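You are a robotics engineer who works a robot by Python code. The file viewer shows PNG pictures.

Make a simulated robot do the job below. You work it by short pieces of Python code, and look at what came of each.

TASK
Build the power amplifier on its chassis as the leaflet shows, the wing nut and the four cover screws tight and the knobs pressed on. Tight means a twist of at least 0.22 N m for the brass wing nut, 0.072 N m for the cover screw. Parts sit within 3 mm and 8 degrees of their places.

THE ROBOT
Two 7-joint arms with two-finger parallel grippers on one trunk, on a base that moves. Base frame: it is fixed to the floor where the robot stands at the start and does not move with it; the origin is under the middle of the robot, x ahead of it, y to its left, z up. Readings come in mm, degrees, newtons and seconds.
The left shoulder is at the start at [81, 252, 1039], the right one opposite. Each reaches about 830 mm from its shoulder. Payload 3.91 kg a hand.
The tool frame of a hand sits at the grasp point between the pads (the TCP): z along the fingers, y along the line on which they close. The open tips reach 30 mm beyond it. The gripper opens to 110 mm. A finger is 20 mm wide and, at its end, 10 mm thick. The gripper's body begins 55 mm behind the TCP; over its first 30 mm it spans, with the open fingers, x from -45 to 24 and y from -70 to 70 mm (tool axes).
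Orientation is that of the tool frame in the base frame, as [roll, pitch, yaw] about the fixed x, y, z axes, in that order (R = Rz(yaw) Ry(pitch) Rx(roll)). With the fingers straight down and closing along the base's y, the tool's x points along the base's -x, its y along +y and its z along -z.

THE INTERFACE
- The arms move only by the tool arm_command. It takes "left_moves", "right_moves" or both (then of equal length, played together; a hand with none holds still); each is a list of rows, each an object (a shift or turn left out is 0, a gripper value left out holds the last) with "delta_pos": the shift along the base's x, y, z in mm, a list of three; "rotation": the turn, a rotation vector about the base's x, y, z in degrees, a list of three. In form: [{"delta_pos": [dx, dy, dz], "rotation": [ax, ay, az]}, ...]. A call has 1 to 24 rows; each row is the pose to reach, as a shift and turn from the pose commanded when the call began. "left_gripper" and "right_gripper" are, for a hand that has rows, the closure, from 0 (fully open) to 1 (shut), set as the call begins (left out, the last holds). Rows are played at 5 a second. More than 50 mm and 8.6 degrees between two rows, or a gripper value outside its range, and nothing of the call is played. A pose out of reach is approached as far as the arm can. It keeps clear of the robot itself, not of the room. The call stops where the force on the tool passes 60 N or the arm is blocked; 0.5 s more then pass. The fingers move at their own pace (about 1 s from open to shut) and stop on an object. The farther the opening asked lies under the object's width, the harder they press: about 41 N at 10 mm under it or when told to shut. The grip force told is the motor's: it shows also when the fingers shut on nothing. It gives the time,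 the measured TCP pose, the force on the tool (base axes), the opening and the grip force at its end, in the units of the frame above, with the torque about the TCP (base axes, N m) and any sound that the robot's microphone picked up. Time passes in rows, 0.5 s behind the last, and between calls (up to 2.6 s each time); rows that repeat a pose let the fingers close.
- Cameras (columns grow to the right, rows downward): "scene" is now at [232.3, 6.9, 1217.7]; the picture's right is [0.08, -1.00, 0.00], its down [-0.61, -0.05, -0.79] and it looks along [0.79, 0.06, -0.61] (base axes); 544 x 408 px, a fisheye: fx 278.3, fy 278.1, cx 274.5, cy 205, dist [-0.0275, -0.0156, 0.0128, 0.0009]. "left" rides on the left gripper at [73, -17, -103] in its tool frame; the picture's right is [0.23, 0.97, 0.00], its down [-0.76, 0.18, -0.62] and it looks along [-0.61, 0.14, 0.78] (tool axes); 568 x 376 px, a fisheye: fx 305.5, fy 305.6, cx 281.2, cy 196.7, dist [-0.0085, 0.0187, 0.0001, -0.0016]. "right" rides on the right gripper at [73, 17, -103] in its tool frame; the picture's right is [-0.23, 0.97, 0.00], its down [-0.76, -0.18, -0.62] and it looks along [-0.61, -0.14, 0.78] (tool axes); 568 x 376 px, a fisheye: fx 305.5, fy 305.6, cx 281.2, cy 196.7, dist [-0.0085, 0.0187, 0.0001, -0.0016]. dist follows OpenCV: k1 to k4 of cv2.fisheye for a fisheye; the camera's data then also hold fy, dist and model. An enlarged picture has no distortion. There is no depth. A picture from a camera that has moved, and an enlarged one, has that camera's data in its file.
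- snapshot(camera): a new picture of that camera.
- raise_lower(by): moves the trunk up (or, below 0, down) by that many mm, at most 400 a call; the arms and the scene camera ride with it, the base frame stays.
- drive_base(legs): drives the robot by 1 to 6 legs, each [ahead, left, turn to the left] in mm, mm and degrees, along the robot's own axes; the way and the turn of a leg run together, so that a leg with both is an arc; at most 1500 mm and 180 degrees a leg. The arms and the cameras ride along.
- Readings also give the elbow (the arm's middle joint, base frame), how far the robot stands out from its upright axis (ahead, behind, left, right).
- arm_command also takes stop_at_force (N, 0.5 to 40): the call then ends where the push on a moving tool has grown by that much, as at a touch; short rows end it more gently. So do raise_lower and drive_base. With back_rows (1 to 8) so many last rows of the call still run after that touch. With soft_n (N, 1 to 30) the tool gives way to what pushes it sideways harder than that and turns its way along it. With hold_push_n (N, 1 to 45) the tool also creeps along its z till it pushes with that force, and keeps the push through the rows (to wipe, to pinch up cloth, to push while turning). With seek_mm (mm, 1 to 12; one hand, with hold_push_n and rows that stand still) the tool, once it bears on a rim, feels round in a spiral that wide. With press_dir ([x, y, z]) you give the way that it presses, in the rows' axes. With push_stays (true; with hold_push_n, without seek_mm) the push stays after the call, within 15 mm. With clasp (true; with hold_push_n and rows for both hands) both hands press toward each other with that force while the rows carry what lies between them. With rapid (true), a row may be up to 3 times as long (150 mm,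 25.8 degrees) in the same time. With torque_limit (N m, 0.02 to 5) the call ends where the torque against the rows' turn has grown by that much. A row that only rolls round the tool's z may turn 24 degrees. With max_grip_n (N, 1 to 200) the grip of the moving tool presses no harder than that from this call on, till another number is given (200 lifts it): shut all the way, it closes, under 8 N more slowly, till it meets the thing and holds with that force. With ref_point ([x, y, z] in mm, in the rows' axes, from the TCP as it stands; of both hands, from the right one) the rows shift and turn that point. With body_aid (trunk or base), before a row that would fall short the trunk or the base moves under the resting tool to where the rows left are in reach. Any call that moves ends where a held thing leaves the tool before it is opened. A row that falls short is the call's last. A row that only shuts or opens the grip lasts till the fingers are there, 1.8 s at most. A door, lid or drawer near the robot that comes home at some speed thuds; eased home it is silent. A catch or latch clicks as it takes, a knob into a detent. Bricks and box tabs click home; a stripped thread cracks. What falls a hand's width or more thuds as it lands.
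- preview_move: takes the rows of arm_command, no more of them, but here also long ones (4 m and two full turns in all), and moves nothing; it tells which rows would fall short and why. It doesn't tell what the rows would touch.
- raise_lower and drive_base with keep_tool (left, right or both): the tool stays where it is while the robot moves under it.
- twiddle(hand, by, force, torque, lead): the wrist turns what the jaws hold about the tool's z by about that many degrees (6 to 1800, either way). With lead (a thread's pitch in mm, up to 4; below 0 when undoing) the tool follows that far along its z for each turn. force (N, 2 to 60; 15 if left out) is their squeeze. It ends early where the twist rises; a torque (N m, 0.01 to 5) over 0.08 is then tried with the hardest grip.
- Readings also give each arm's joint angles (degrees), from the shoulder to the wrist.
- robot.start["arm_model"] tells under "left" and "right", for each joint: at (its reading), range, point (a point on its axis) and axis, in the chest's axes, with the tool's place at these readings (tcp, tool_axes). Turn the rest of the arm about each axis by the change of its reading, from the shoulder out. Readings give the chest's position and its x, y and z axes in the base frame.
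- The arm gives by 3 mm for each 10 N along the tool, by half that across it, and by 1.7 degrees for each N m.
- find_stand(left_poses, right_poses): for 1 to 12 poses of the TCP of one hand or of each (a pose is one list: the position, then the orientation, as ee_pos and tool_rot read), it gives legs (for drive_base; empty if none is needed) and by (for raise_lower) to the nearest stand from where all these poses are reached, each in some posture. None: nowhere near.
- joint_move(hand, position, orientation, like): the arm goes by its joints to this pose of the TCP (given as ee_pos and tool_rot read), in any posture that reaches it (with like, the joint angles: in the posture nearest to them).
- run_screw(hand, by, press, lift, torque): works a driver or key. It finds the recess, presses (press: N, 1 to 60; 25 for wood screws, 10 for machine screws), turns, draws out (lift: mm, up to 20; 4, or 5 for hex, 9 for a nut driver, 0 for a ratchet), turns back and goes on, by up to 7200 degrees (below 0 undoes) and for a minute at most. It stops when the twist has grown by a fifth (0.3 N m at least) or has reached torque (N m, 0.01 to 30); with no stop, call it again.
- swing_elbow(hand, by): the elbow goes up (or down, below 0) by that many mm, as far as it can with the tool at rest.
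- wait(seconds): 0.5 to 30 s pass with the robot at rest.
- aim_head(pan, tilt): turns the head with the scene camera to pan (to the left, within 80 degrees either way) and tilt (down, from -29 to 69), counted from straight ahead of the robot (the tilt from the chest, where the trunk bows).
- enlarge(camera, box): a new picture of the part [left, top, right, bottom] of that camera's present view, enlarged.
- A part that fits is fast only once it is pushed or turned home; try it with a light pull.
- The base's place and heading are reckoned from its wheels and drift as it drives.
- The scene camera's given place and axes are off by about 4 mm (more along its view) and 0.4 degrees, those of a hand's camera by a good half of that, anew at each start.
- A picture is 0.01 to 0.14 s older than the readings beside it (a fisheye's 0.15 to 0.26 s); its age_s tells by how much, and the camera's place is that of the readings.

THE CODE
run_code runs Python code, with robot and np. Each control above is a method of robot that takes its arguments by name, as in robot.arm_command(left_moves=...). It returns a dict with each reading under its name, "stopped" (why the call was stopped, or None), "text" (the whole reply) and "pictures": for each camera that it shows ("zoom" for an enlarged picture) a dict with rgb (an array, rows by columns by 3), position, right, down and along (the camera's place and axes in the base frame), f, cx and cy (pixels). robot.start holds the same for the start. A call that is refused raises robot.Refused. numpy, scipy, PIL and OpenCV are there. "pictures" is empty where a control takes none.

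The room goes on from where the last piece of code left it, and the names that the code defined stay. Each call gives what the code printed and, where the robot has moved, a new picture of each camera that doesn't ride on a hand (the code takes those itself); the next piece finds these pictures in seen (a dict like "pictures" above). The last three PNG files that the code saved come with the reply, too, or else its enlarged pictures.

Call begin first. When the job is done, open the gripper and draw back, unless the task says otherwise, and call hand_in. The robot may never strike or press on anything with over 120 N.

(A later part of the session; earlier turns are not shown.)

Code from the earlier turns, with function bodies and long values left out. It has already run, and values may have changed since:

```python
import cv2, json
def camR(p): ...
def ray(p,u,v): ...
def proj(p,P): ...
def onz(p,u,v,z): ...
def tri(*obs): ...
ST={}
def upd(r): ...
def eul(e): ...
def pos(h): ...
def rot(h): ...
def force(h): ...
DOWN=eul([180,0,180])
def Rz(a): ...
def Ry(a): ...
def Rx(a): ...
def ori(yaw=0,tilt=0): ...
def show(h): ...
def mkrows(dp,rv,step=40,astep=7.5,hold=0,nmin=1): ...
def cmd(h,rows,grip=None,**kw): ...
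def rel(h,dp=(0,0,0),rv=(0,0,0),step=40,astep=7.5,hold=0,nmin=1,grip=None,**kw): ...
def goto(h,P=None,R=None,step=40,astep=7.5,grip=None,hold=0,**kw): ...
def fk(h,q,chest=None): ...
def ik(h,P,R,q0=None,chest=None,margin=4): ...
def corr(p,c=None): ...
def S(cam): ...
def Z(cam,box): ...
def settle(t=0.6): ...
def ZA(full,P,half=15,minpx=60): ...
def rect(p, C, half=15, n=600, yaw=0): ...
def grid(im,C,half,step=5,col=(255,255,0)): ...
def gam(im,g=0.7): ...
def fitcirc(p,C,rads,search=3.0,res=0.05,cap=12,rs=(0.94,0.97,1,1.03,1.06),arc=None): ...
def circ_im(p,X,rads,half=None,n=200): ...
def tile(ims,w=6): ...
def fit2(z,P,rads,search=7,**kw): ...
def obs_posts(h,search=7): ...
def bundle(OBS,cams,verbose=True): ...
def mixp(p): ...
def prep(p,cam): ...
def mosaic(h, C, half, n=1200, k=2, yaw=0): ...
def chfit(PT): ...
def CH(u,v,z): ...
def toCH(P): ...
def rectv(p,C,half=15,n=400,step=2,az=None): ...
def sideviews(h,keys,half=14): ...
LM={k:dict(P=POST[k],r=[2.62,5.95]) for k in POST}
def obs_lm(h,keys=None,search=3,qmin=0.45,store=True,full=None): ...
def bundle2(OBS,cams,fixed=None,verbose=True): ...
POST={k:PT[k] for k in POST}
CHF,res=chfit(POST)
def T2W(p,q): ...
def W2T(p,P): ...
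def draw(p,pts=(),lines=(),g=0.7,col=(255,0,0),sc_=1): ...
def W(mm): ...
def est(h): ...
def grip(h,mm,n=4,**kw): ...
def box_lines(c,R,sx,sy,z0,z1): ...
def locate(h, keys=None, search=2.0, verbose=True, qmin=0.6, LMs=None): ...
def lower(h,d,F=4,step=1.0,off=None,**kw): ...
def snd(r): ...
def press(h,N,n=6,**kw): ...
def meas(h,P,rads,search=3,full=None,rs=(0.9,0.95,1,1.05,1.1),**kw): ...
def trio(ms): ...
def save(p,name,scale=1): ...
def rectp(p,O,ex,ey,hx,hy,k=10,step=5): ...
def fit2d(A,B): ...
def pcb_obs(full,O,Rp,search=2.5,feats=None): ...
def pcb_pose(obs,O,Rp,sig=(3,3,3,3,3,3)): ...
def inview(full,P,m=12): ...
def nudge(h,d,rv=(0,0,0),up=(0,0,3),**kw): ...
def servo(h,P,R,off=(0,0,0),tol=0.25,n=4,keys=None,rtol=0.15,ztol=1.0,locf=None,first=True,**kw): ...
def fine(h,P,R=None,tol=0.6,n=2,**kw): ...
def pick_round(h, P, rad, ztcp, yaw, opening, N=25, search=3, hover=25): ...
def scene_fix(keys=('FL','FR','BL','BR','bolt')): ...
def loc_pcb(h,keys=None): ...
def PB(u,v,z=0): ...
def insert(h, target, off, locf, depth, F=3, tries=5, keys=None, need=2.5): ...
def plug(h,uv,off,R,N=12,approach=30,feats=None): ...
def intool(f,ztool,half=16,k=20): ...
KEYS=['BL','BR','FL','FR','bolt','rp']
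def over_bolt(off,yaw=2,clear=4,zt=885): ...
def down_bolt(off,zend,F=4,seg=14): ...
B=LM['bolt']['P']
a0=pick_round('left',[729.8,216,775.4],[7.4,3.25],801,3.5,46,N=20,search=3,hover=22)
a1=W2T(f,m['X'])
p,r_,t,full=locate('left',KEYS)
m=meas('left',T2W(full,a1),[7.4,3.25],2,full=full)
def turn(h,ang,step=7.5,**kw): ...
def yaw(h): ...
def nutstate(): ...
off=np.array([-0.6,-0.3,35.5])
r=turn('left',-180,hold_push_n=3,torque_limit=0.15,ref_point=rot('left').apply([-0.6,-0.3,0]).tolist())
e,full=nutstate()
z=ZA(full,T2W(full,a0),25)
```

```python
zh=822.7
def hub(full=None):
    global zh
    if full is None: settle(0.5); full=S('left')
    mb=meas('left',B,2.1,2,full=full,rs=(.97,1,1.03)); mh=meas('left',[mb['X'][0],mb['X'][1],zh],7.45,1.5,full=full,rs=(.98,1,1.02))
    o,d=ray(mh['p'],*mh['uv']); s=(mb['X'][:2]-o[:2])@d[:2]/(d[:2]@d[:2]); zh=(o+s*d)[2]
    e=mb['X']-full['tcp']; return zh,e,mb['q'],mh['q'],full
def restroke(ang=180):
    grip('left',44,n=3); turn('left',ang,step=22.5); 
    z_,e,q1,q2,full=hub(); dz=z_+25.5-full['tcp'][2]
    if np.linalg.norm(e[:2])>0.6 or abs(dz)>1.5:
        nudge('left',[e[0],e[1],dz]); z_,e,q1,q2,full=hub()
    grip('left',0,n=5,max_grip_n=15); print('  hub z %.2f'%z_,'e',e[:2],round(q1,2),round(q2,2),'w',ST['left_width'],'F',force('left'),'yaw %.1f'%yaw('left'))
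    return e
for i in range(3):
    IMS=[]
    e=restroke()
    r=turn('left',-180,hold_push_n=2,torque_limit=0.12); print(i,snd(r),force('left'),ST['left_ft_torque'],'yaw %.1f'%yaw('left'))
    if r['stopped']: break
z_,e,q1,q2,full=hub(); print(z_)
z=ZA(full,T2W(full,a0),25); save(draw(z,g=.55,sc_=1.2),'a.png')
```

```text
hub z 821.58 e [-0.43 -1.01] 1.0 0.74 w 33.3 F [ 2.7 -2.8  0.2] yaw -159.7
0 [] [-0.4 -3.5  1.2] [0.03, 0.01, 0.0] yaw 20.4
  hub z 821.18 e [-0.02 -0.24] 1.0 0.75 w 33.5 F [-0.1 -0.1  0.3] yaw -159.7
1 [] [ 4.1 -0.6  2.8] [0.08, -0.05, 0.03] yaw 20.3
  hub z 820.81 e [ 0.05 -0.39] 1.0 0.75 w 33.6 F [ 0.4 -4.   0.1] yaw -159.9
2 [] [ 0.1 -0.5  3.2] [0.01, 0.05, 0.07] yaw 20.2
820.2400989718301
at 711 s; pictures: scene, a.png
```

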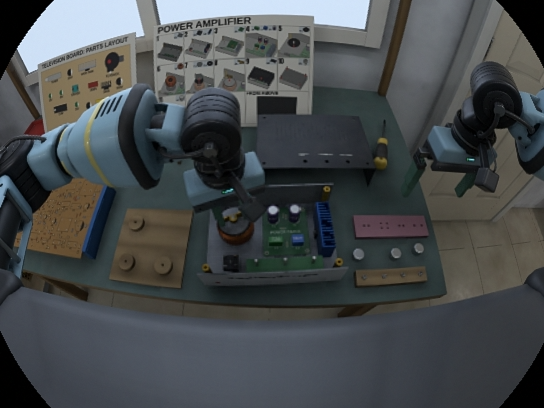

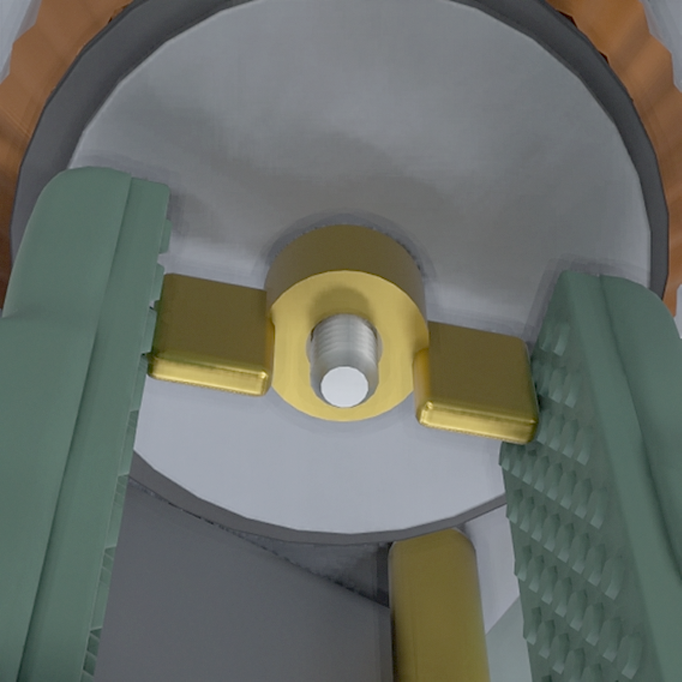

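```python
def meanT(h,t=1.0):
    Ts=[]
    r=cmd(h,[{'delta_pos':[0,0,0]}]*6); return np.array(ST[h+'_ft_torque']),force(h)
done=False
for i in range(4):
    IMS=[]
    e=restroke()
    for j in range(2):
        r=turn('left',-90,step=4,hold_push_n=2,torque_limit=0.12); print(i,j,snd(r),force('left'),ST['left_ft_torque'],'yaw %.1f'%yaw('left'))
        if r['stopped']: done=True; break
    if done: break
z_,e,q1,q2,full=hub(); print(z_,meanT('left'))
z=ZA(full,T2W(full,a0),25); save(draw(z,g=.55,sc_=1.2),'a.png')
```

```text
hub z 820.32 e [-0.81  0.21] 1.0 0.75 w 33.4 F [0.3 0.6 0.3] yaw -159.8
0 0 [] [0.9 0.4 2.8] [0.03, 0.04, 0.05] yaw 110.1
0 1 [] [-2.5 -0.2  2.8] [-0.05, 0.0, 0.03] yaw 20.1
  hub z 819.79 e [-0.3   0.33] 1.0 0.76 w 33.3 F [0.  0.6 0.2] yaw -159.6
1 0 [] [0.4 0.2 2.6] [0.02, -0.02, -0.01] yaw 110.3
1 1 [] [ 3.1 -0.1  2.9] [0.03, -0.02, 0.05] yaw 20.6
  hub z 819.33 e [-0.19  0.09] 1.0 0.74 w 33.0 F [-0.1  0.1 -0.4] yaw -159.7
2 0 [] [-0.1  0.5 -0.5] [-0.01, 0.02, 0.03] yaw 110.4
2 1 [] [0.6 0.7 2.3] [0.06, 0.06, 0.05] yaw 20.6
  hub z 818.81 e [0.18 0.34] 1.0 0.74 w 33.4 F [ 0.2 -0.3  0. ] yaw -159.9
3 0 [] [1.  3.1 1. ] [-0.05, 0.02, 0.03] yaw 110.5
3 1 [] [1.6 2.2 1.9] [0.08, -0.06, 0.04] yaw 20.5
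818.1867165547014 (array([ 0.02, -0.05,  0.02]), array([2.7, 3. , 2.9]))
at 778 s; pictures: scene, a.png
```

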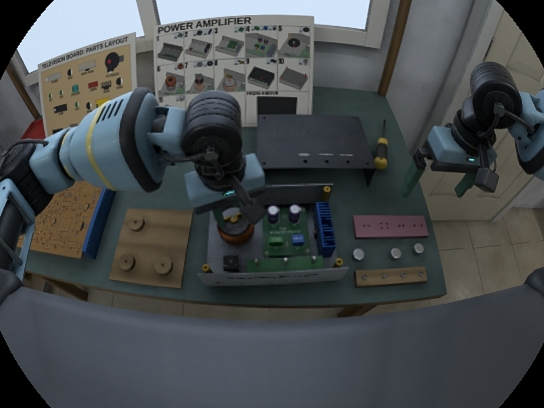

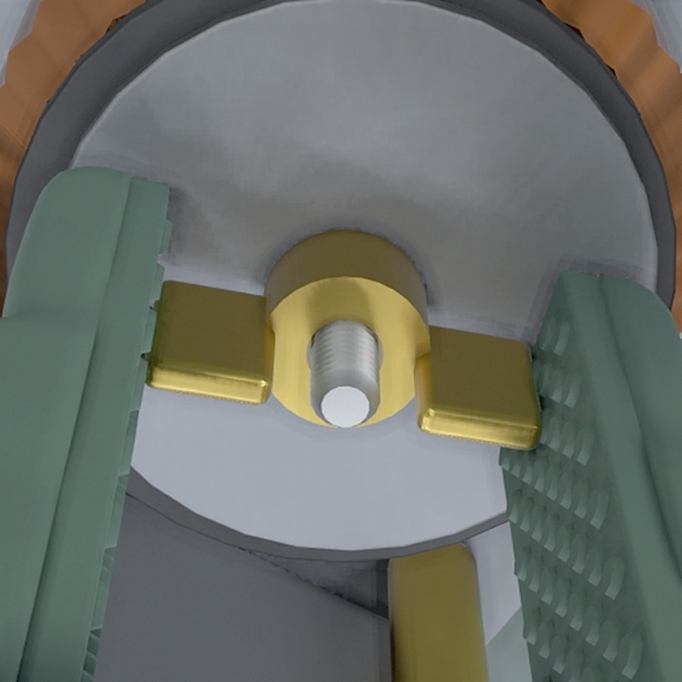

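```python
done=False
for i in range(4):
    IMS=[]
    e=restroke()
    for j in range(2):
        r=turn('left',-90,step=4,hold_push_n=2,torque_limit=0.12); print(i,j,snd(r),force('left'),ST['left_ft_torque'],'yaw %.1f'%yaw('left'))
        if r['stopped']: done=True; break
    if done: break
z_,e,q1,q2,full=hub(); print(z_,meanT('left'))
z=ZA(full,T2W(full,a0),25); save(draw(z,g=.55,sc_=1.2),'a.png')
```

```text
hub z 818.22 e [-0.1  -0.36] 1.0 0.74 w 33.1 F [ 3.6 -3.9  0.3] yaw -159.7
0 0 [] [ 0.1 -1.4  2.7] [0.07, 0.01, 0.03] yaw 110.2
0 1 [] [ 4.  -3.6  3.1] [0.02, 0.06, 0.05] yaw 20.1
  hub z 817.71 e [-0.65  0.06] 1.0 0.72 w 33.3 F [ 1.  -0.5  0.3] yaw -159.7
1 0 [] [0.  0.5 2.3] [0.0, 0.01, 0.09] yaw 110.3
1 1 [] [-1.8 -0.3  3.6] [-0.03, -0.02, 0.13] yaw 20.6
  hub z 817.23 e [ 0.36 -0.18] 1.0 0.65 w 33.4 F [ 0.4 -3.1 -1. ] yaw -159.8
2 0 ['stopped in row 2 (left hand): the torque grew by the amount asked; the commanded pose is now the measured one'] [-1.1  0.  -0.7] [0.0, -0.01, -0.01] yaw -160.6
817.2091966373989 (array([0.03, 0.02, 0.  ]), array([ 0.1,  0.1, -0.6]))
at 822 s; pictures: scene, a.png
```

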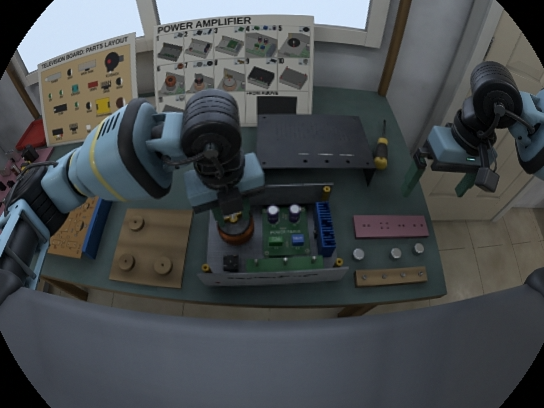

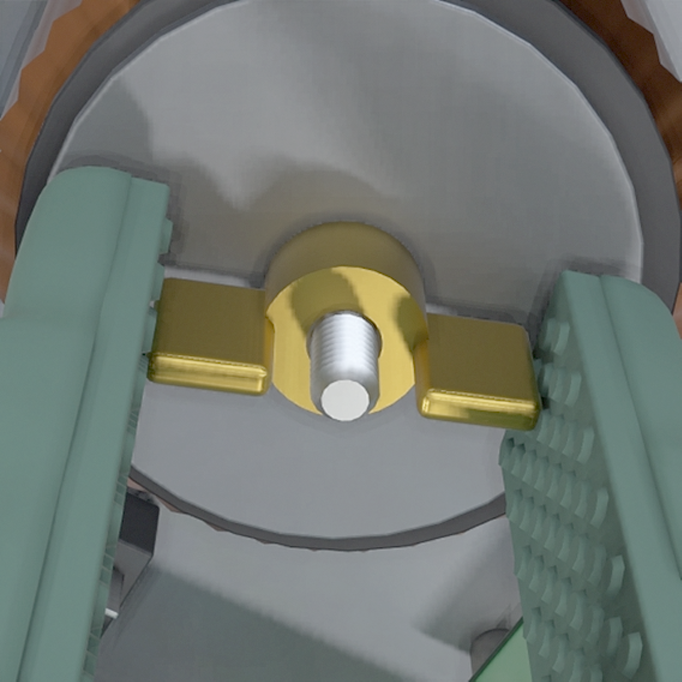

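```python
print(ST['left_elbow'],ST['chest position'],ST['left_joint angles'])
grip('left',0,n=4,max_grip_n=60); T0=np.mean([meanT('left')[0] for i in range(3)],0); print('T0',T0,ST['left_gripper_force'])
log=[]
for i in range(12):
    rows=[{'rotation':[0,0,-2.5*k]} for k in range(1,7)]; rows+=[rows[-1]]*4
    r=cmd('left',rows,torque_limit=0.36); tz=ST['left_ft_torque'][2]; print('yaw %.1f'%yaw('left'),ST['left_ft_torque'],force('left'),snd(r))
    if r['stopped'] or tz>0.29: break
z_,e,q1,q2,full=hub(); print(z_,[meanT('left') for i in range(2)])
z=ZA(full,T2W(full,a0),25); save(draw(z,g=.55,sc_=1.2),'a.png')
```

```text
[670.8, 367.1, 985.0] [356.0, -0.7, 1101.0] [100.0, 25.4, -76.5, 110.5, -106.0, 100.1, 101.1]
T0 [ 0.01  0.   -0.02] 38.9
yaw -175.6 [0.02, -0.01, 0.08] [-0.2 -0.5 -0.5] []
yaw 169.5 [0.01, -0.01, 0.12] [ 0.3 -0.2  0.7] []
yaw 154.6 [-0.03, 0.03, 0.1] [-0.8  0.   0.6] []
yaw 139.6 [-0.04, 0.04, 0.07] [ 0.  -0.5  0.4] []
yaw 124.6 [0.01, 0.03, 0.09] [-0.4 -1.9  0.2] []
yaw 109.5 [0.03, 0.0, 0.11] [ 0.4 -0.2  0.7] []
yaw 94.3 [-0.01, 0.03, 0.13] [-0.4 -0.1  0.1] []
yaw 79.1 [0.03, 0.06, 0.03] [0.5 0.7 0.1] []
yaw 63.8 [0.18, 0.0, -0.15] [ 2.9  1.  -0.7] []
yaw 49.6 [0.07, -0.06, 0.11] [ 0.4  4.8 -0.9] []
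yaw 34.5 [0.01, -0.11, 0.14] [2.3 0.8 0.1] []
yaw 19.4 [-0.01, 0.04, 0.09] [-0.3  0.4  0.7] []
817.161018556111 [(array([-0.02, -0.01,  0.08]), array([-0.6, -0.2, -0.6])), (array([0.02, 0.02, 0.05]), array([-0.2,  0. , -0.2]))]
at 861 s; pictures: scene, a.png
```

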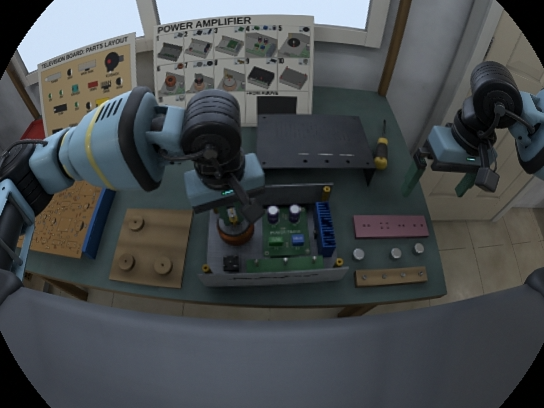

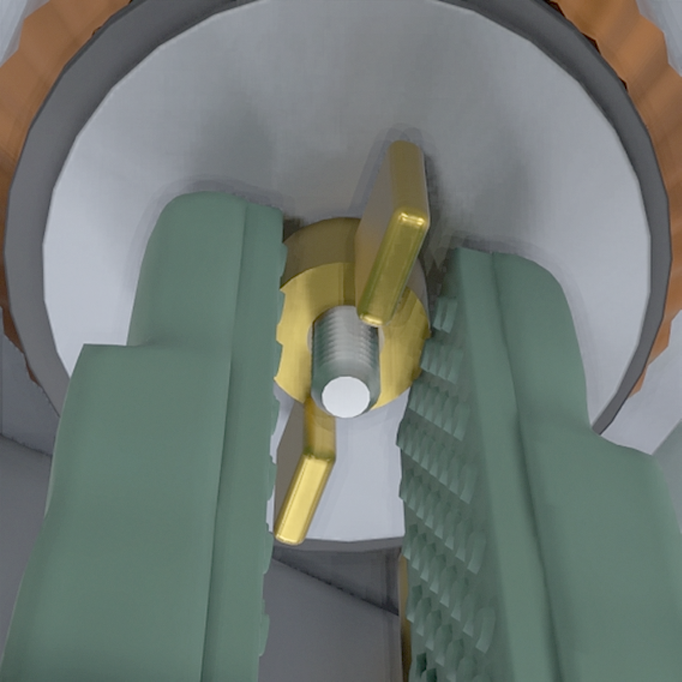

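```python
def wingang(full=None):
    if full is None: settle(0.5); full=S('left')
    mb=meas('left',B,2.1,2,full=full,rs=(.97,1,1.03)); C=np.array([mb['X'][0],mb['X'][1],zh+8.3]); z=ZA(full,C,24)
    im=rect(z,C,20,400).astype(float); yel=np.clip((im[...,0]+im[...,1])/2-im[...,2]*1.3,0,None)*(im[...,0]>im[...,1])
    best=[]
    for a in np.arange(0,180,0.5):
        rr=np.r_[np.arange(8,16,.5),-np.arange(8,16,.5)]; s=0
        for w in(-.8,0,.8):
            x=rr*np.cos(np.radians(a))-w*np.sin(np.radians(a)); y=rr*np.sin(np.radians(a))+w*np.cos(np.radians(a))
            s+=yel[(199.5-x*10).astype(int),(199.5-y*10).astype(int)].mean()
        best.append(s)
    a=np.argmax(best)*0.5; o=gam(im.astype(np.uint8),.6).copy(); d=np.array([np.sin(np.radians(a)),np.cos(np.radians(a))])*190
    cv2.line(o,(int(200-d[0]),int(200-d[1])),(int(200+d[0]),int(200+d[1])),(255,0,0),1); WI.append(o)
    return a
WI=[]; show('left'); print('wing',wingang(),'yaw',yaw('left'))
for lim in(0.15,0.2):
    T0=ST['left_ft_torque'][2]
    r=turn('left',-30,step=2,torque_limit=lim); print(lim,'T0',T0,snd(r),ST['left_ft_torque'],'w',ST['left_width']); print('wing',wingang(),'yaw',yaw('left'),ST['left_ft_torque'])
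save(tile(WI,4),'a.png')
```

```text
left pos [742.6  68.9 842.6] rot [-179.9, 0.1, -160.6] F [-0.2  0.  -0.2] T [0.02, 0.02, 0.05] w 13.8 g 41.4 J [109.7, 26.5, -87.6, 110.5, -100.0, 91.1, -76.6] stop: None
wing 13.5 yaw 19.39984472324303
0.15 T0 0.09 [] [-0.03, -0.02, 0.18] w 12.6
wing 12.0 yaw -10.40090781118425 [-0.08, -0.05, 0.11]
0.2 T0 0.11 ['stopped in row 3 (left hand): the torque grew by the amount asked; the commanded pose is now the measured one'] [0.05, -0.01, -0.07] w 12.6
wing 10.5 yaw -13.500653541183427 [-0.1, 0.0, -0.05]
at 867 s; pictures: scene, a.png
```

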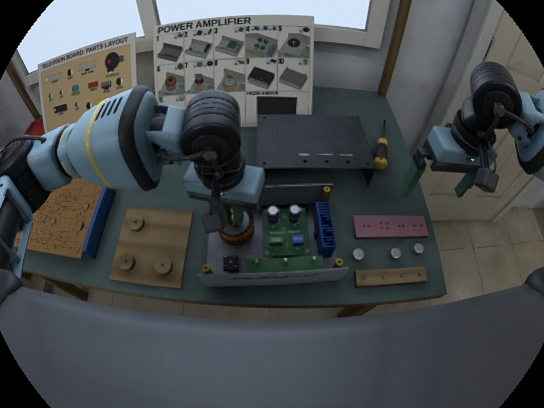

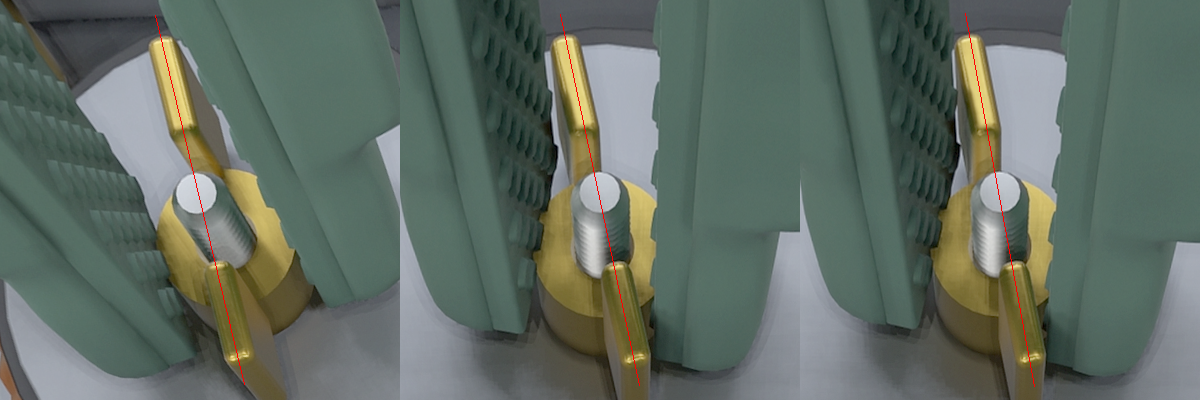

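```python
WI=[]
def Tz(h,n=4):
    v=[]
    for i in range(n): settle(0.5); v.append(ST[h+'_ft_torque'][2])
    return np.round(np.mean(v),3)
print('T',Tz('left'))
for i in range(10):
    r=turn('left',-1.5,step=0.75,torque_limit=0.4); t1=ST['left_ft_torque'][2]; t=Tz('left'); print('yaw %.1f'%yaw('left'),'wing',wingang(),'T',t1,t,'w',ST['left_width'],force('left'),snd(r))
    if t>0.3 or r['stopped']: break
save(tile(WI[-4:],4),'a.png')
```

```text
T 0.008
yaw -14.8 wing 9.5 T 0.31 0.092 w 12.7 [-0.2  0.4 -0.2] []
yaw -16.1 wing 8.5 T 0.26 0.1 w 12.7 [-0.5 -1.  -0.6] []
yaw -17.5 wing 8.0 T 0.34 0.092 w 12.7 [-0.5 -0.3 -0.5] []
yaw -18.4 wing 7.0 T 0.38 0.325 w 12.7 [-1.1 -0.4 -0.6] []
at 882 s; pictures: scene, a.png
```

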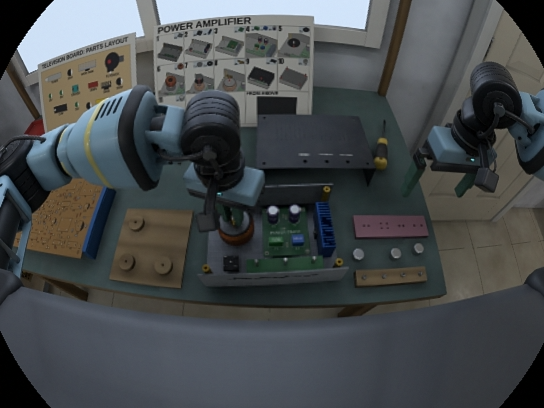

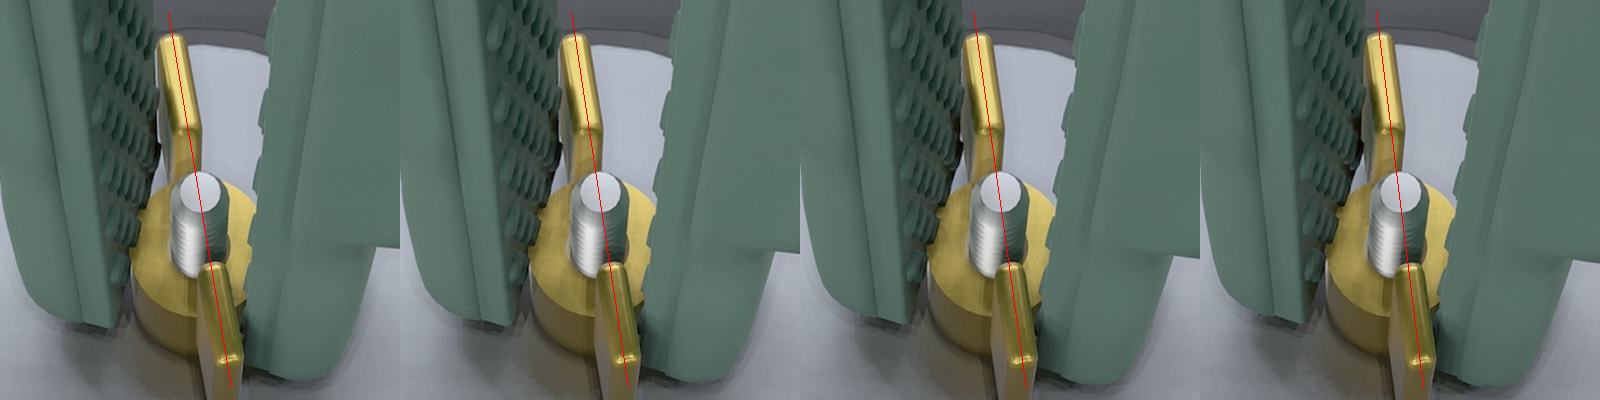

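```python
WI=[]
for i in range(3): print(Tz('left',6),'wing',wingang(),'yaw %.1f'%yaw('left'))
p,r_,t,full=locate('left',KEYS)
save(tile(WI,4),'a.png')
```

```text
0.328 wing 7.0 yaw -18.4
0.315 wing 7.0 yaw -18.4
0.313 wing 7.5 yaw -18.6
  loc [ 0.23 -0.45 -0.25] [('BL', 0.18), ('bolt', 0.12)]
at 893 s; pictures: scene, a.png
```

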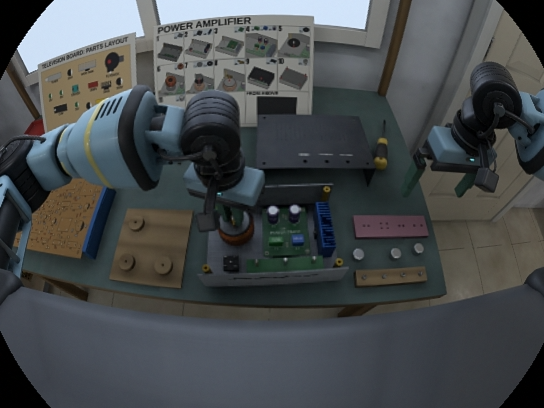

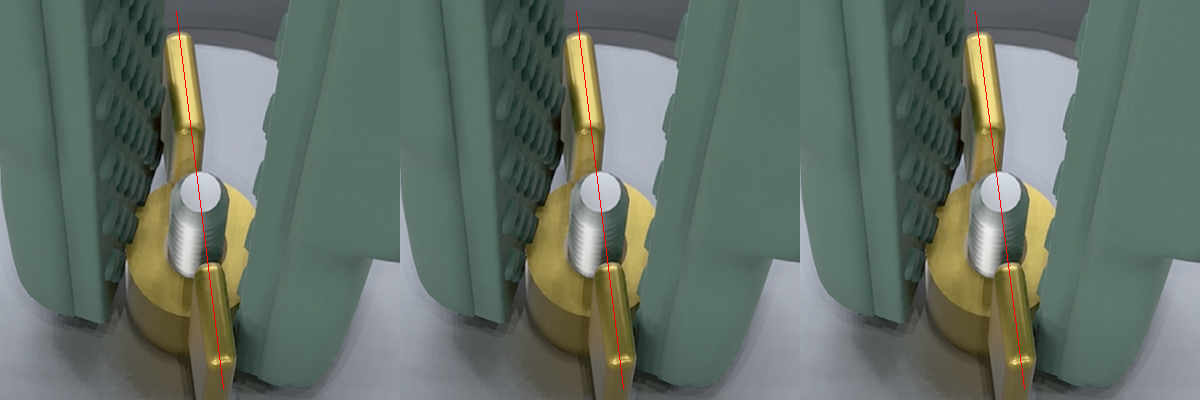

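```python
grip('left',40,n=4); rel('left',[0,0,25],step=5); rel('left',[0,0,40],step=20); goto('left',[735,40,915],ori(0,12),grip=0)
IMS=[]
p,r_,t,full=locate('left',KEYS); print('wing',wingang(full)); 
C=CH(0,0,800); save(gam(mosaic('left',C,130,1200,3,yaw=CHF[2])),'a.png')
goto('left',[760,250,930],ori(0)); show('left'); print(ST['left_elbow'],ST['chest position'],ST['trunk travel left (down, up)'])
goto('right',[820,-150,930],ori(0,5)); goto('right',[915,-95,920],ori(0,8)); settle(); show('right'); pr1=S('right'); print(pr1['position'])
C=[930,-110,833]; save(grid(gam(mosaic('right',C,170,1500,3),.5),C,170,20),'b.png')
```

```text
loc [1.86 0.48 0.23] [('BL', 0.23), ('FL', 0.33), ('bolt', 0.06), ('rp', 0.18)]
wing 8.5
left pos [759.4 252.8 930.1] rot [-179.6, 0.1, 179.9] F [ 0.2 -1.2 -0.4] T [0.01, -0.03, 0.03] w 109.9 g 0.0 J [118.5, 55.4, -81.4, 117.1, -87.8, 96.3, -118.1] stop: None
[589.3, 506.4, 1082.7] [355.6, -0.5, 1097.6] [-355.0, 160.0]
right pos [917.2 -96.8 921.5] rot [179.9, -7.8, -179.9] F [0.  0.4 0. ] T [-0.03, -0.04, 0.04] w 110.2 g 0.0 J [121.0, 11.6, -88.6, 56.6, -84.6, 97.3, -135.0] stop: None
[ 853.54  -80.42 1038.79]
at 903 s; pictures: scene, a.png, b.png
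```

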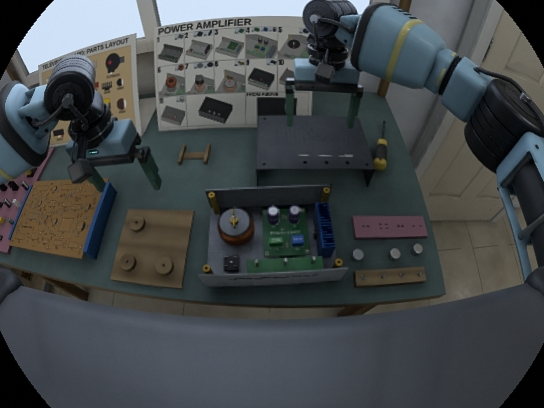

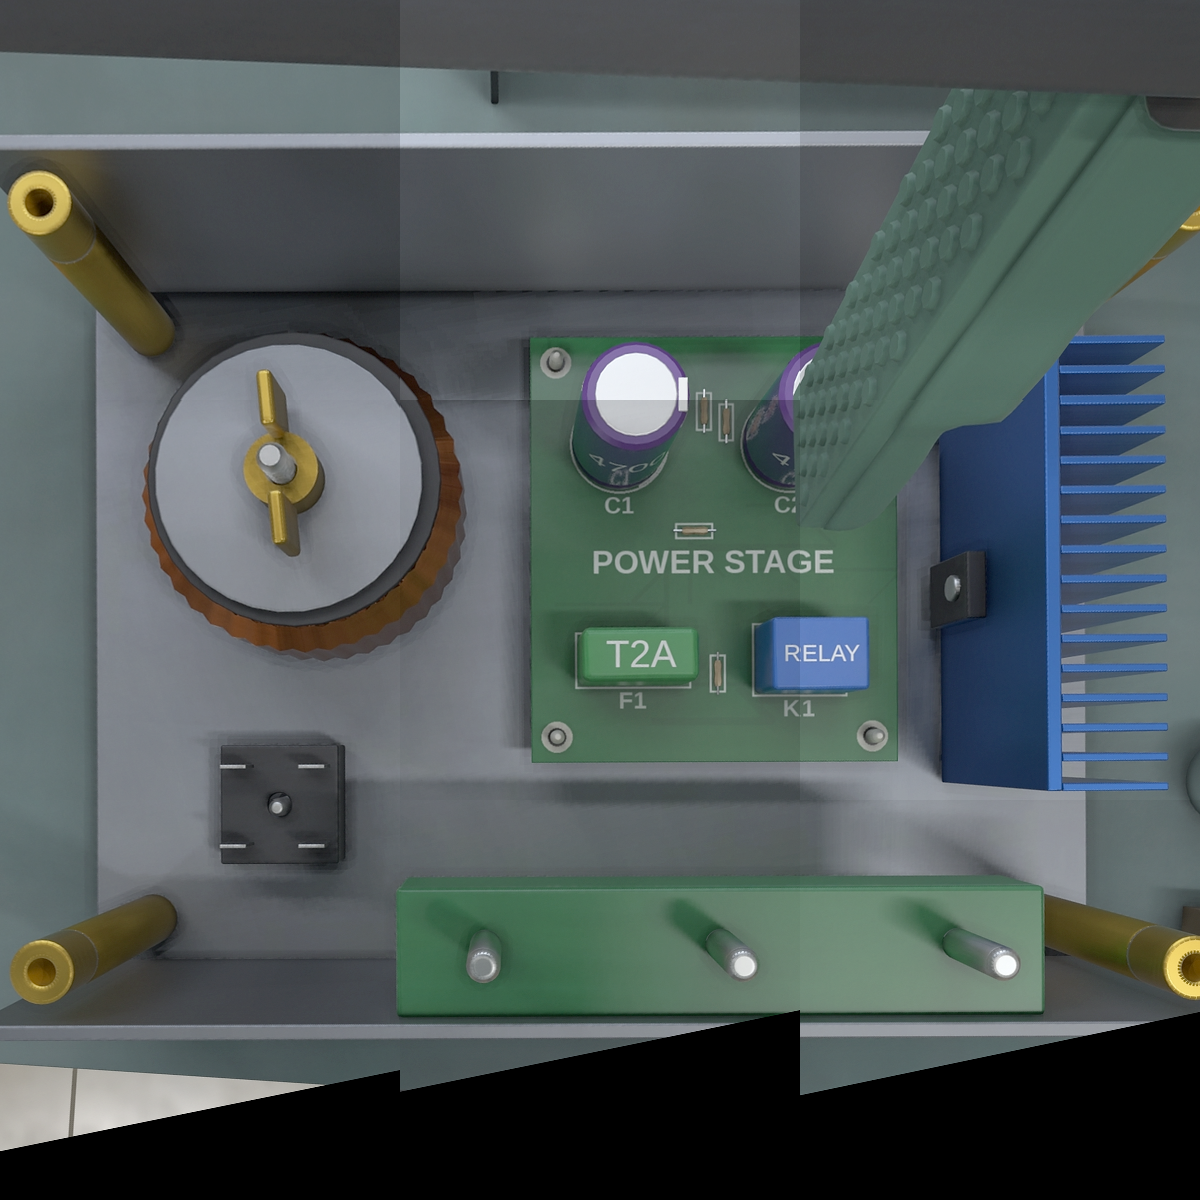

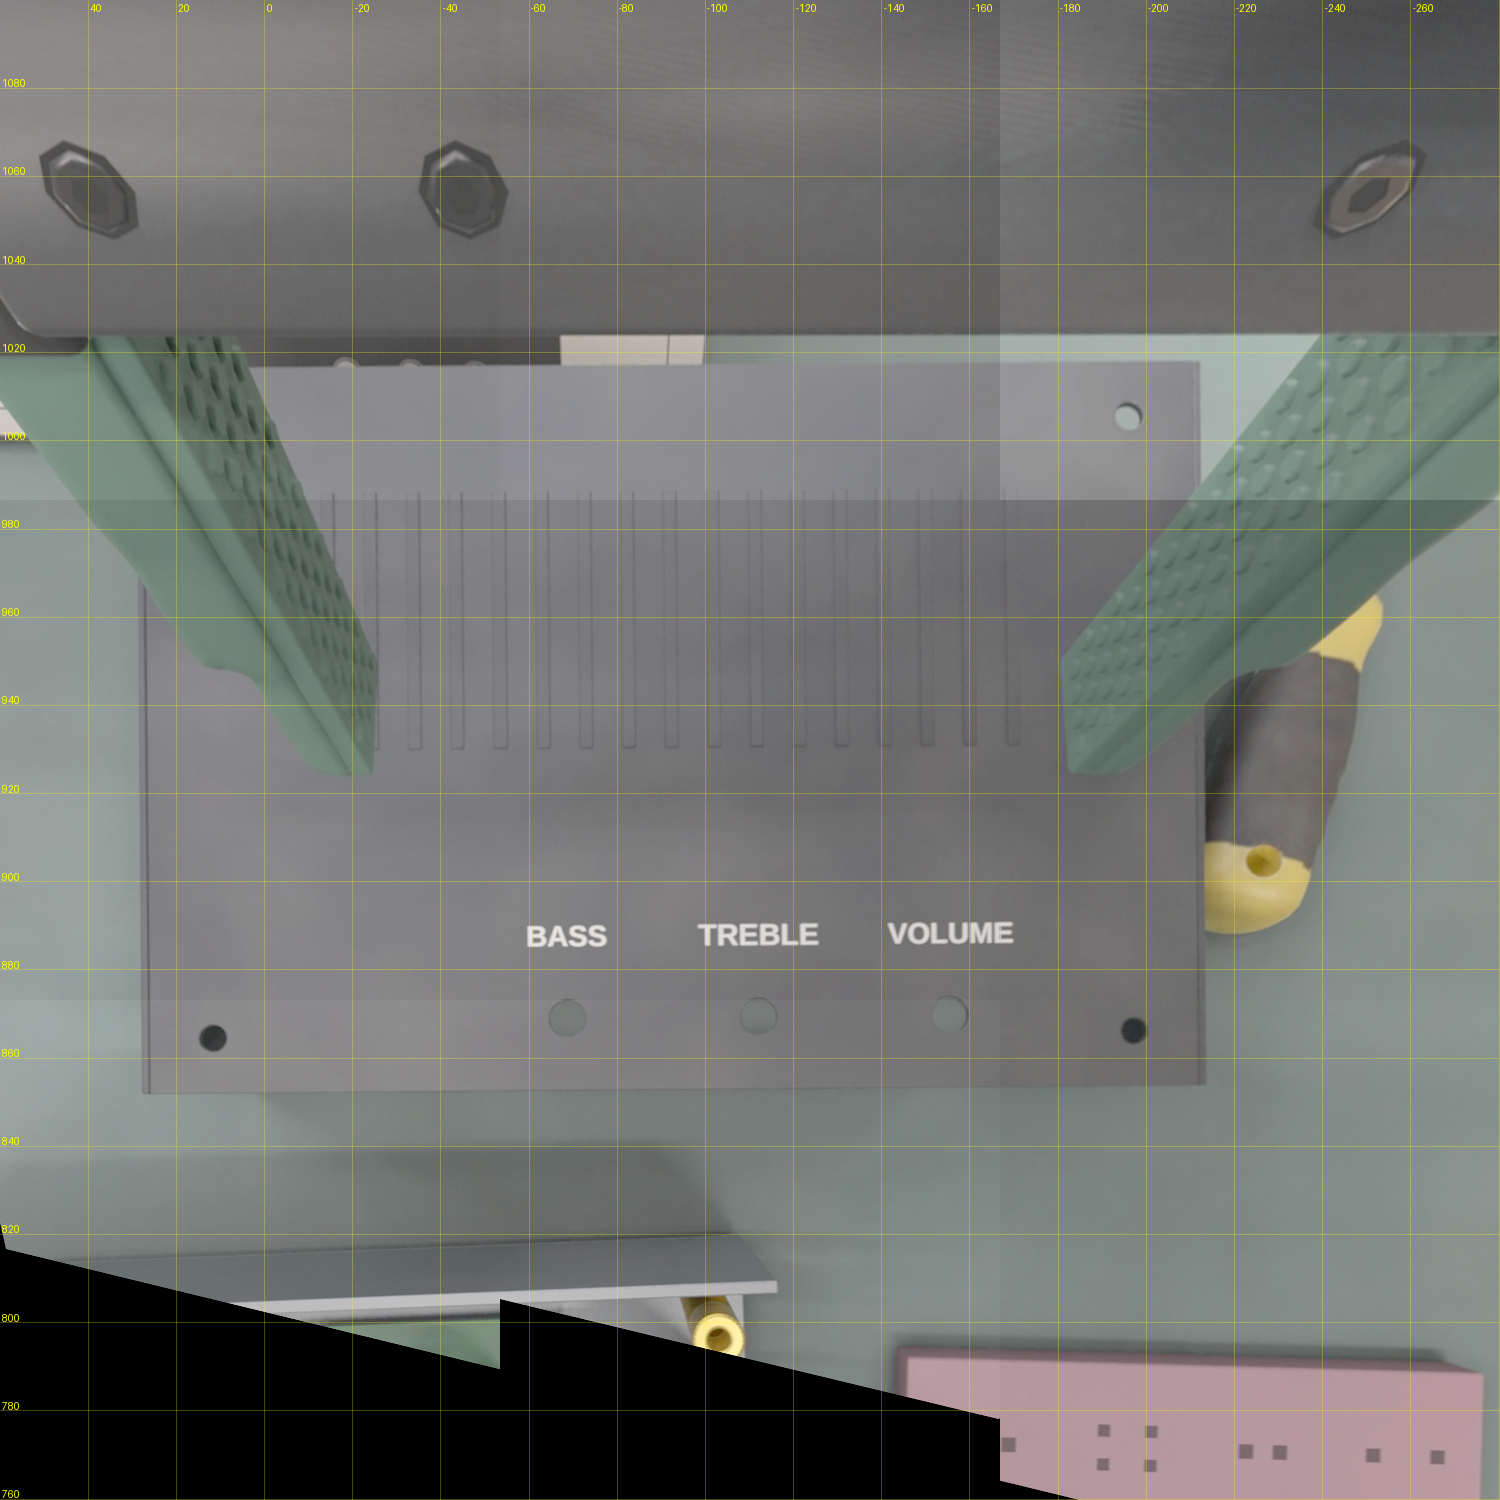

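```python
IMS=[]
CVN={'FL':(-72,108),'FR':(-72,-108),'BL':(72,108),'BR':(72,-108),'k1':(-67.7,25),'k2':(-67.7,-20),'k3':(-67.7,-65)}
CV=np.array([938.4,-92.7,0.42]); zc=826
def CVP(k,z=None,F=None):
    F=CV if F is None else F; return np.array([F[0],F[1],zc if z is None else z])+Rz(F[2]).apply([*CVN[k],0])
def cov_obs(h,full,F,z,search=3,keys=None):
    out=[]
    for k in keys or CVN:
        P=CVP(k,z,F)
        if not inview(full,P): continue
        m=meas(h,P,4.35 if k[0]=='k' else 3.1,search,full=full,rs=(.95,1,1.05))
        if m['q']>0.5: out.append(dict(k='c'+k,p=m['p'],uv=m['uv'],X=m['X'],q=m['q'],view=tuple(np.round(m['p']['p0'],1)),r=m['r']))
    return out
CO=cov_obs('right',pr1,CV,zc)
goto('right',[900,-160,910],ori(-60,0)); settle(); CO+=cov_obs('right',S('right'),CV,zc)
O2=[]
for P,y,t in (([790,-80,915],0,5),([720,-70,915],-90,5),([680,-60,915],0,5)):
    goto('right',P,ori(y,t)); O2+=obs_lm('right',['FL','FR','BL','BR','bolt','k1','k2','k3'],search=4,qmin=.6,store=False)
goto('right',[760,-260,930],ori(-90,0))
O2+=obs_lm('scene',['FL','FR','BL','BR','bolt'],search=4,qmin=.6,store=False); CO+=cov_obs('scene',S('scene'),CV,zc)
for P,y,t in (([680,70,915],0,5),([720,70,915],90,5),([790,90,915],90,0)):
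    goto('left',P,ori(y,t)); O2+=obs_lm('left',['FL','FR','BL','BR','bolt','k1','k2','k3'],search=4,qmin=.6,store=False)
goto('left',[900,30,910],ori(90,0)); settle(); CO+=cov_obs('left',S('left'),CV,zc)
_,PT,e=bundle2(O2+CO,[])
print(chfit({k:PT[k] for k in POST}),CHF); print(chfit({k:PT['c'+k] for k in POST}))
print([(o['k'],o['r'].round(2)) for o in CO])
save(tile(IMS,10),'a.png')
```

```text
BL [787.18 113.53 831.18] ch [ 71.66 108.8  831.18] sd [0.25 0.27 0.44] maxres 0.08
BR [ 796.42 -103.04  830.45] ch [  72.99 -107.96  830.45] sd [0.57 0.3  0.94] maxres 0.01
FL [642.95 107.61 831.2 ] ch [-72.69 108.15 831.2 ] sd [0.19 0.25 0.39] maxres 0.03
FR [ 651.8  -108.81  830.95] ch [ -71.75 -108.45  830.95] sd [0.2  0.24 0.45] maxres 0.05
bolt [742.74  69.52 826.27] ch [ 25.64  66.45 826.27] sd [0.2  0.21 0.4 ] maxres 0.08
cBL [1008.4    16.44  826.05] ch [289.19   3.7  826.05] sd [0.71 0.26 0.7 ] maxres 0.10
cBR [1011.37 -200.12  824.67] ch [ 284.26 -212.81  824.67] sd [3.04 2.45 4.15] maxres 0.00
cFL [864.69  15.37 825.86] ch [145.54   7.88 825.86] sd [0.27 0.21 0.38] maxres 0.13
cFR [ 866.79 -200.99  825.53] ch [ 139.73 -208.41  825.53] sd [0.29 0.3  0.42] maxres 0.08
ck1 [869.5  -67.71 825.68] ch [147.31 -75.32 825.68] sd [0.28 0.2  0.4 ] maxres 0.01
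ck2 [ 869.83 -112.74  825.82] ch [ 146.   -120.33  825.82] sd [0.28 0.22 0.4 ] maxres 0.13
ck3 [ 870.3  -157.72  825.67] ch [ 144.83 -165.3   825.67] sd [0.28 0.26 0.42] maxres 0.24
k1 [650.48  24.65 847.91] ch [-68.19  24.97 847.91] sd [0.25 0.24 0.48] maxres 0.33
k2 [652.18 -20.49 847.42] ch [-68.15 -20.2  847.42] sd [0.25 0.23 0.49] maxres 0.31
k3 [654.1  -65.4  847.24] ch [-67.86 -65.15 847.24] sd [0.27 0.31 0.63] maxres 0.27
view rms [0.26 0.49 0.21 0.02 0.02 0.03]
(array([719.59,   2.32,   2.37]), array([[-0.24,  0.36],
       [-0.31, -0.25],
       [ 0.12,  0.32],
       [ 0.43, -0.43]])) [719.54   2.18   2.09]
(array([937.81, -92.32,   0.58]), array([[-0.02,  0.44],
       [-0.13,  0.06],
       [-0.31,  0.03],
       [ 0.47, -0.53]]))
[('cFL', array([3.29])), ('cFR', array([3.24])), ('cBR', array([3.26])), ('ck1', array([4.42])), ('ck2', array([4.39])), ('ck3', array([4.28])), ('cFR', array([3.22])), ('cBR', array([3.26])), ('ck2', array([4.39])), ('ck3', array([4.07])), ('cFL', array([3.29])), ('cFR', array([3.24])), ('cBL', array([3.33])), ('ck1', array([4.28])), ('ck2', array([4.28])), ('ck3', array([4.26])), ('cFL', array([3.3])), ('cBL', array([3.04]))]
at 928 s; pictures: scene, a.png
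```

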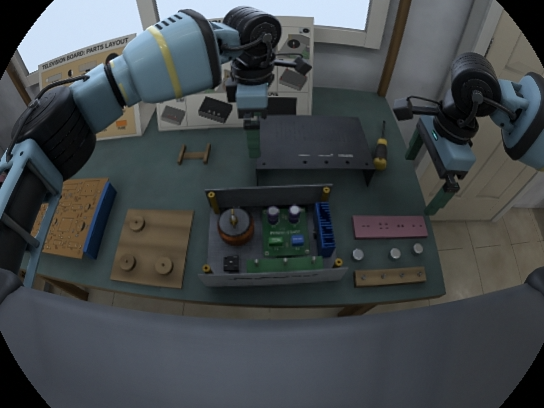

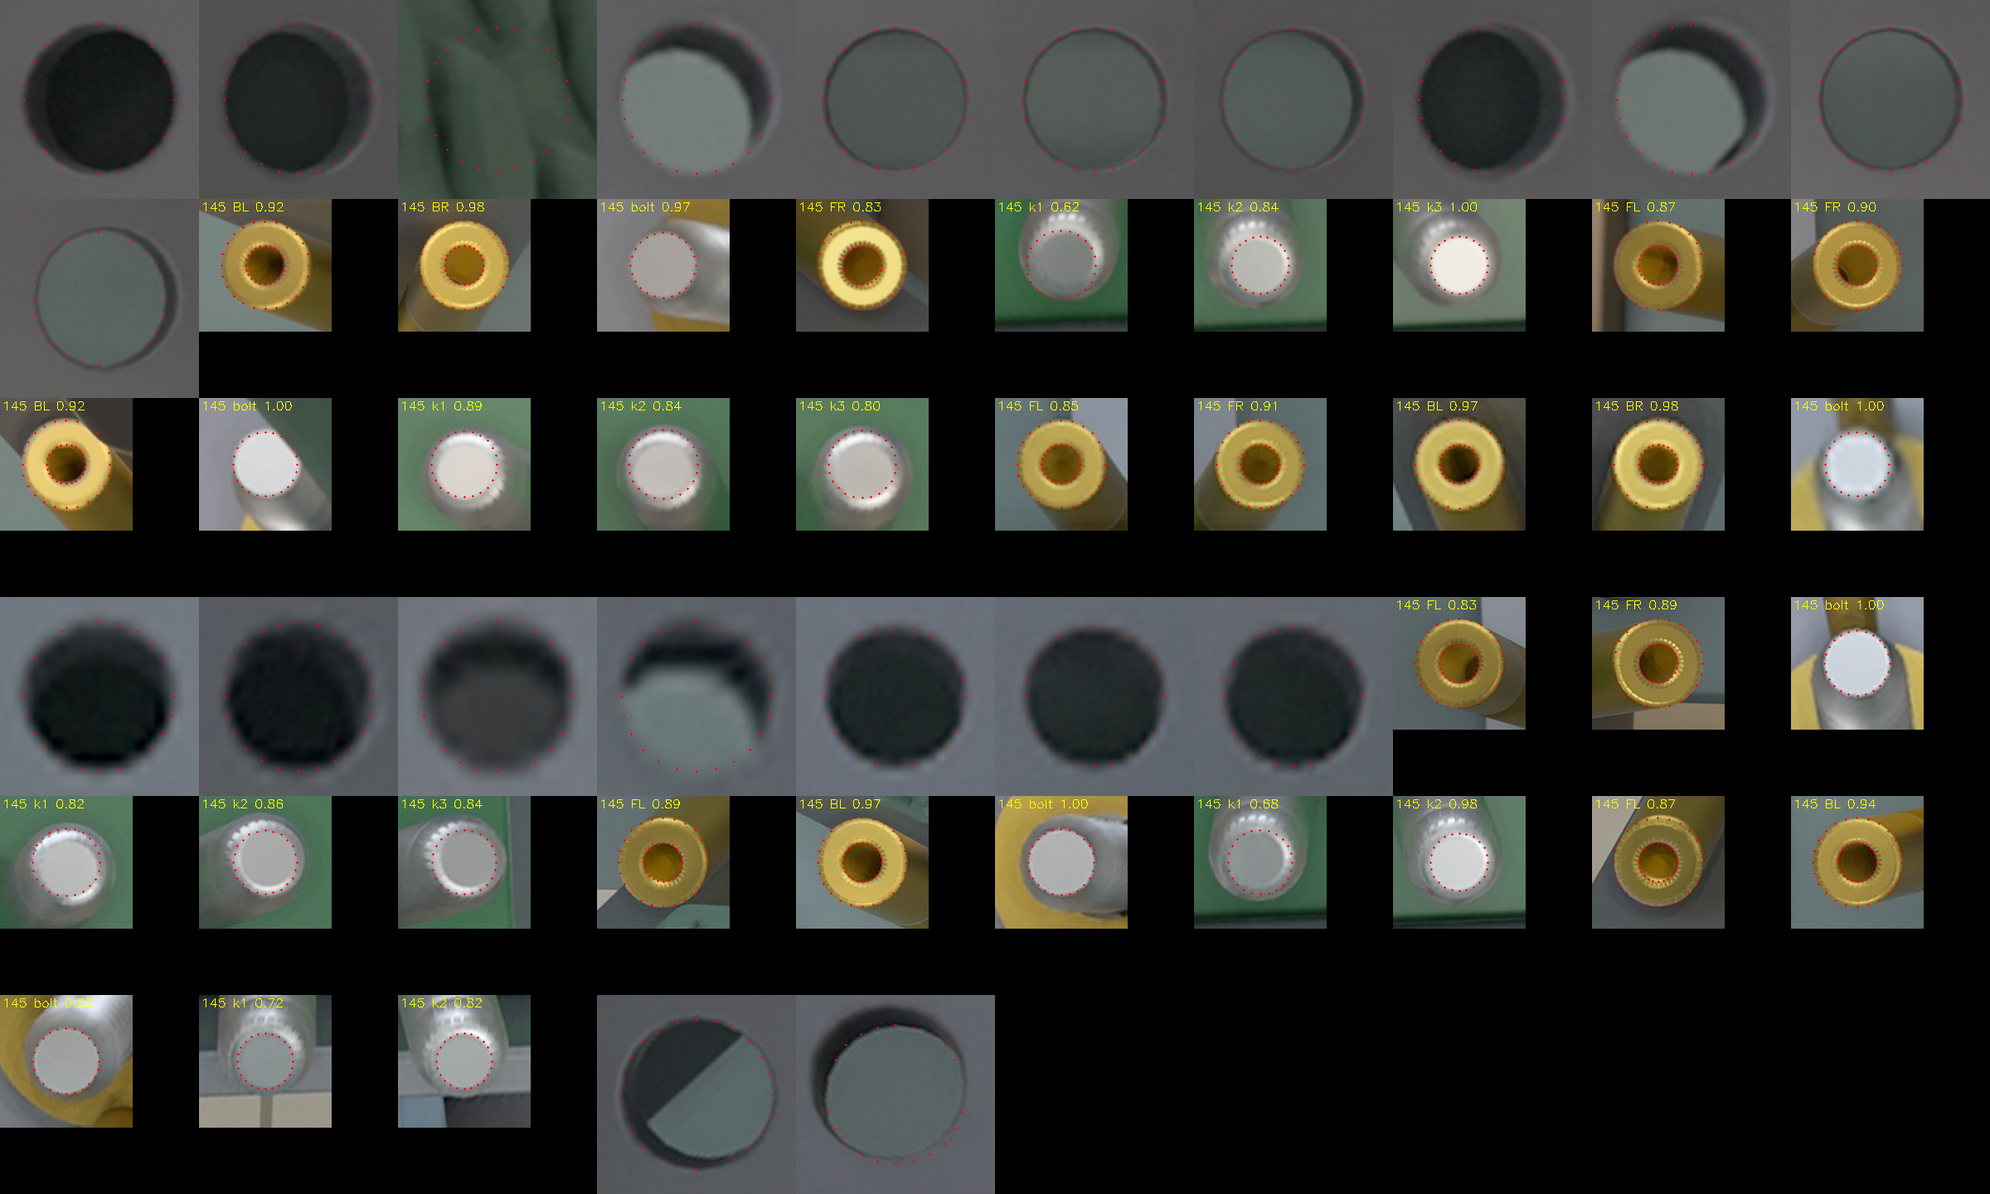

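```python
old=CHF.copy(); new,_=chfit({k:PT[k] for k in POST})
def rebase(new):
    global CHF,B
    loc={k:toCH(LM[k]['P']) for k in LM}; CHF=np.array(new)
    for k in LM: LM[k]['P']=CH(*loc[k])
    for k in POST: POST[k]=LM[k]['P']
    B=LM['bolt']['P']
rebase(new); print(POST)
CV=np.array([937.8,-92.3,0.58]); zc=825.7
def CVW(u,v,z): return np.array([CV[0],CV[1],z])+Rz(CV[2]).apply([u,v,0])
RL=ori(90+CV[2]); RR=ori(-90+CV[2])
print(ik('left',CVW(0,141,830),RL),ik('right',CVW(0,-141,830),RR),ik('left',CH(0,135,837),RL),ik('right',CH(0,-135,837),RR))
goto('left',CVW(0,142,885),RL,step=20); goto('right',[860,-240,910],RR); goto('right',CVW(0,-142,885),RR,step=20)
for h,s,R in(('left',1,RL),('right',-1,RR)):
    p,_=fine(h,CVW(0,s*142,870),R); r=rel(h,CVW(0,s*141,830)-p,step=4,stop_at_force=4); print(r['stopped']); settle(); show(h)
save(tile([gam(S('left')['rgb']),gam(S('right')['rgb'])],2),'a.png',1.7)
```

```text
{'FL': array([643.14, 107.27, 831.73]), 'FR': array([ 652.12, -108.66,  831.67]), 'BL': array([787.16, 113.27, 831.61]), 'BR': array([ 795.93, -102.59,  832.03])}
(array([112.29,   5.28, -89.06,  51.39, -96.31,  85.25, -42.89]), np.float64(0.0003625434891834508)) (array([116.01,  28.57, -96.32,  64.64, -89.78,  80.89, -54.55]), np.float64(0.0010947025273642498)) (array([ 109.33,   39.41,  -90.3 ,  121.58, -100.94,   88.27,   -6.84]), np.float64(0.0007827473111787104)) (array([116.26,  36.76, -97.8 , 118.4 , -97.68,  82.59,  -8.45]), np.float64(0.0003677380653297703))
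None
left pos [936.9  49.  831.7] rot [-179.7, -0.1, -89.6] F [-0.7  0.3 -0.1] T [-0.03, -0.03, 0.03] w 109.9 g 0.1 J [112.4, 5.6, -88.8, 52.3, -96.6, 85.3, -42.6] stop: None
None
right pos [ 939.7 -232.6  830.6] rot [179.8, -0.2, 90.7] F [-0.4 -0.1 -0.3] T [0.0, -0.04, 0.02] w 110.2 g 0.0 J [114.9, 29.0, -93.9, 65.1, -91.5, 82.0, -54.6] stop: None
at 945 s; pictures: scene, a.png
```

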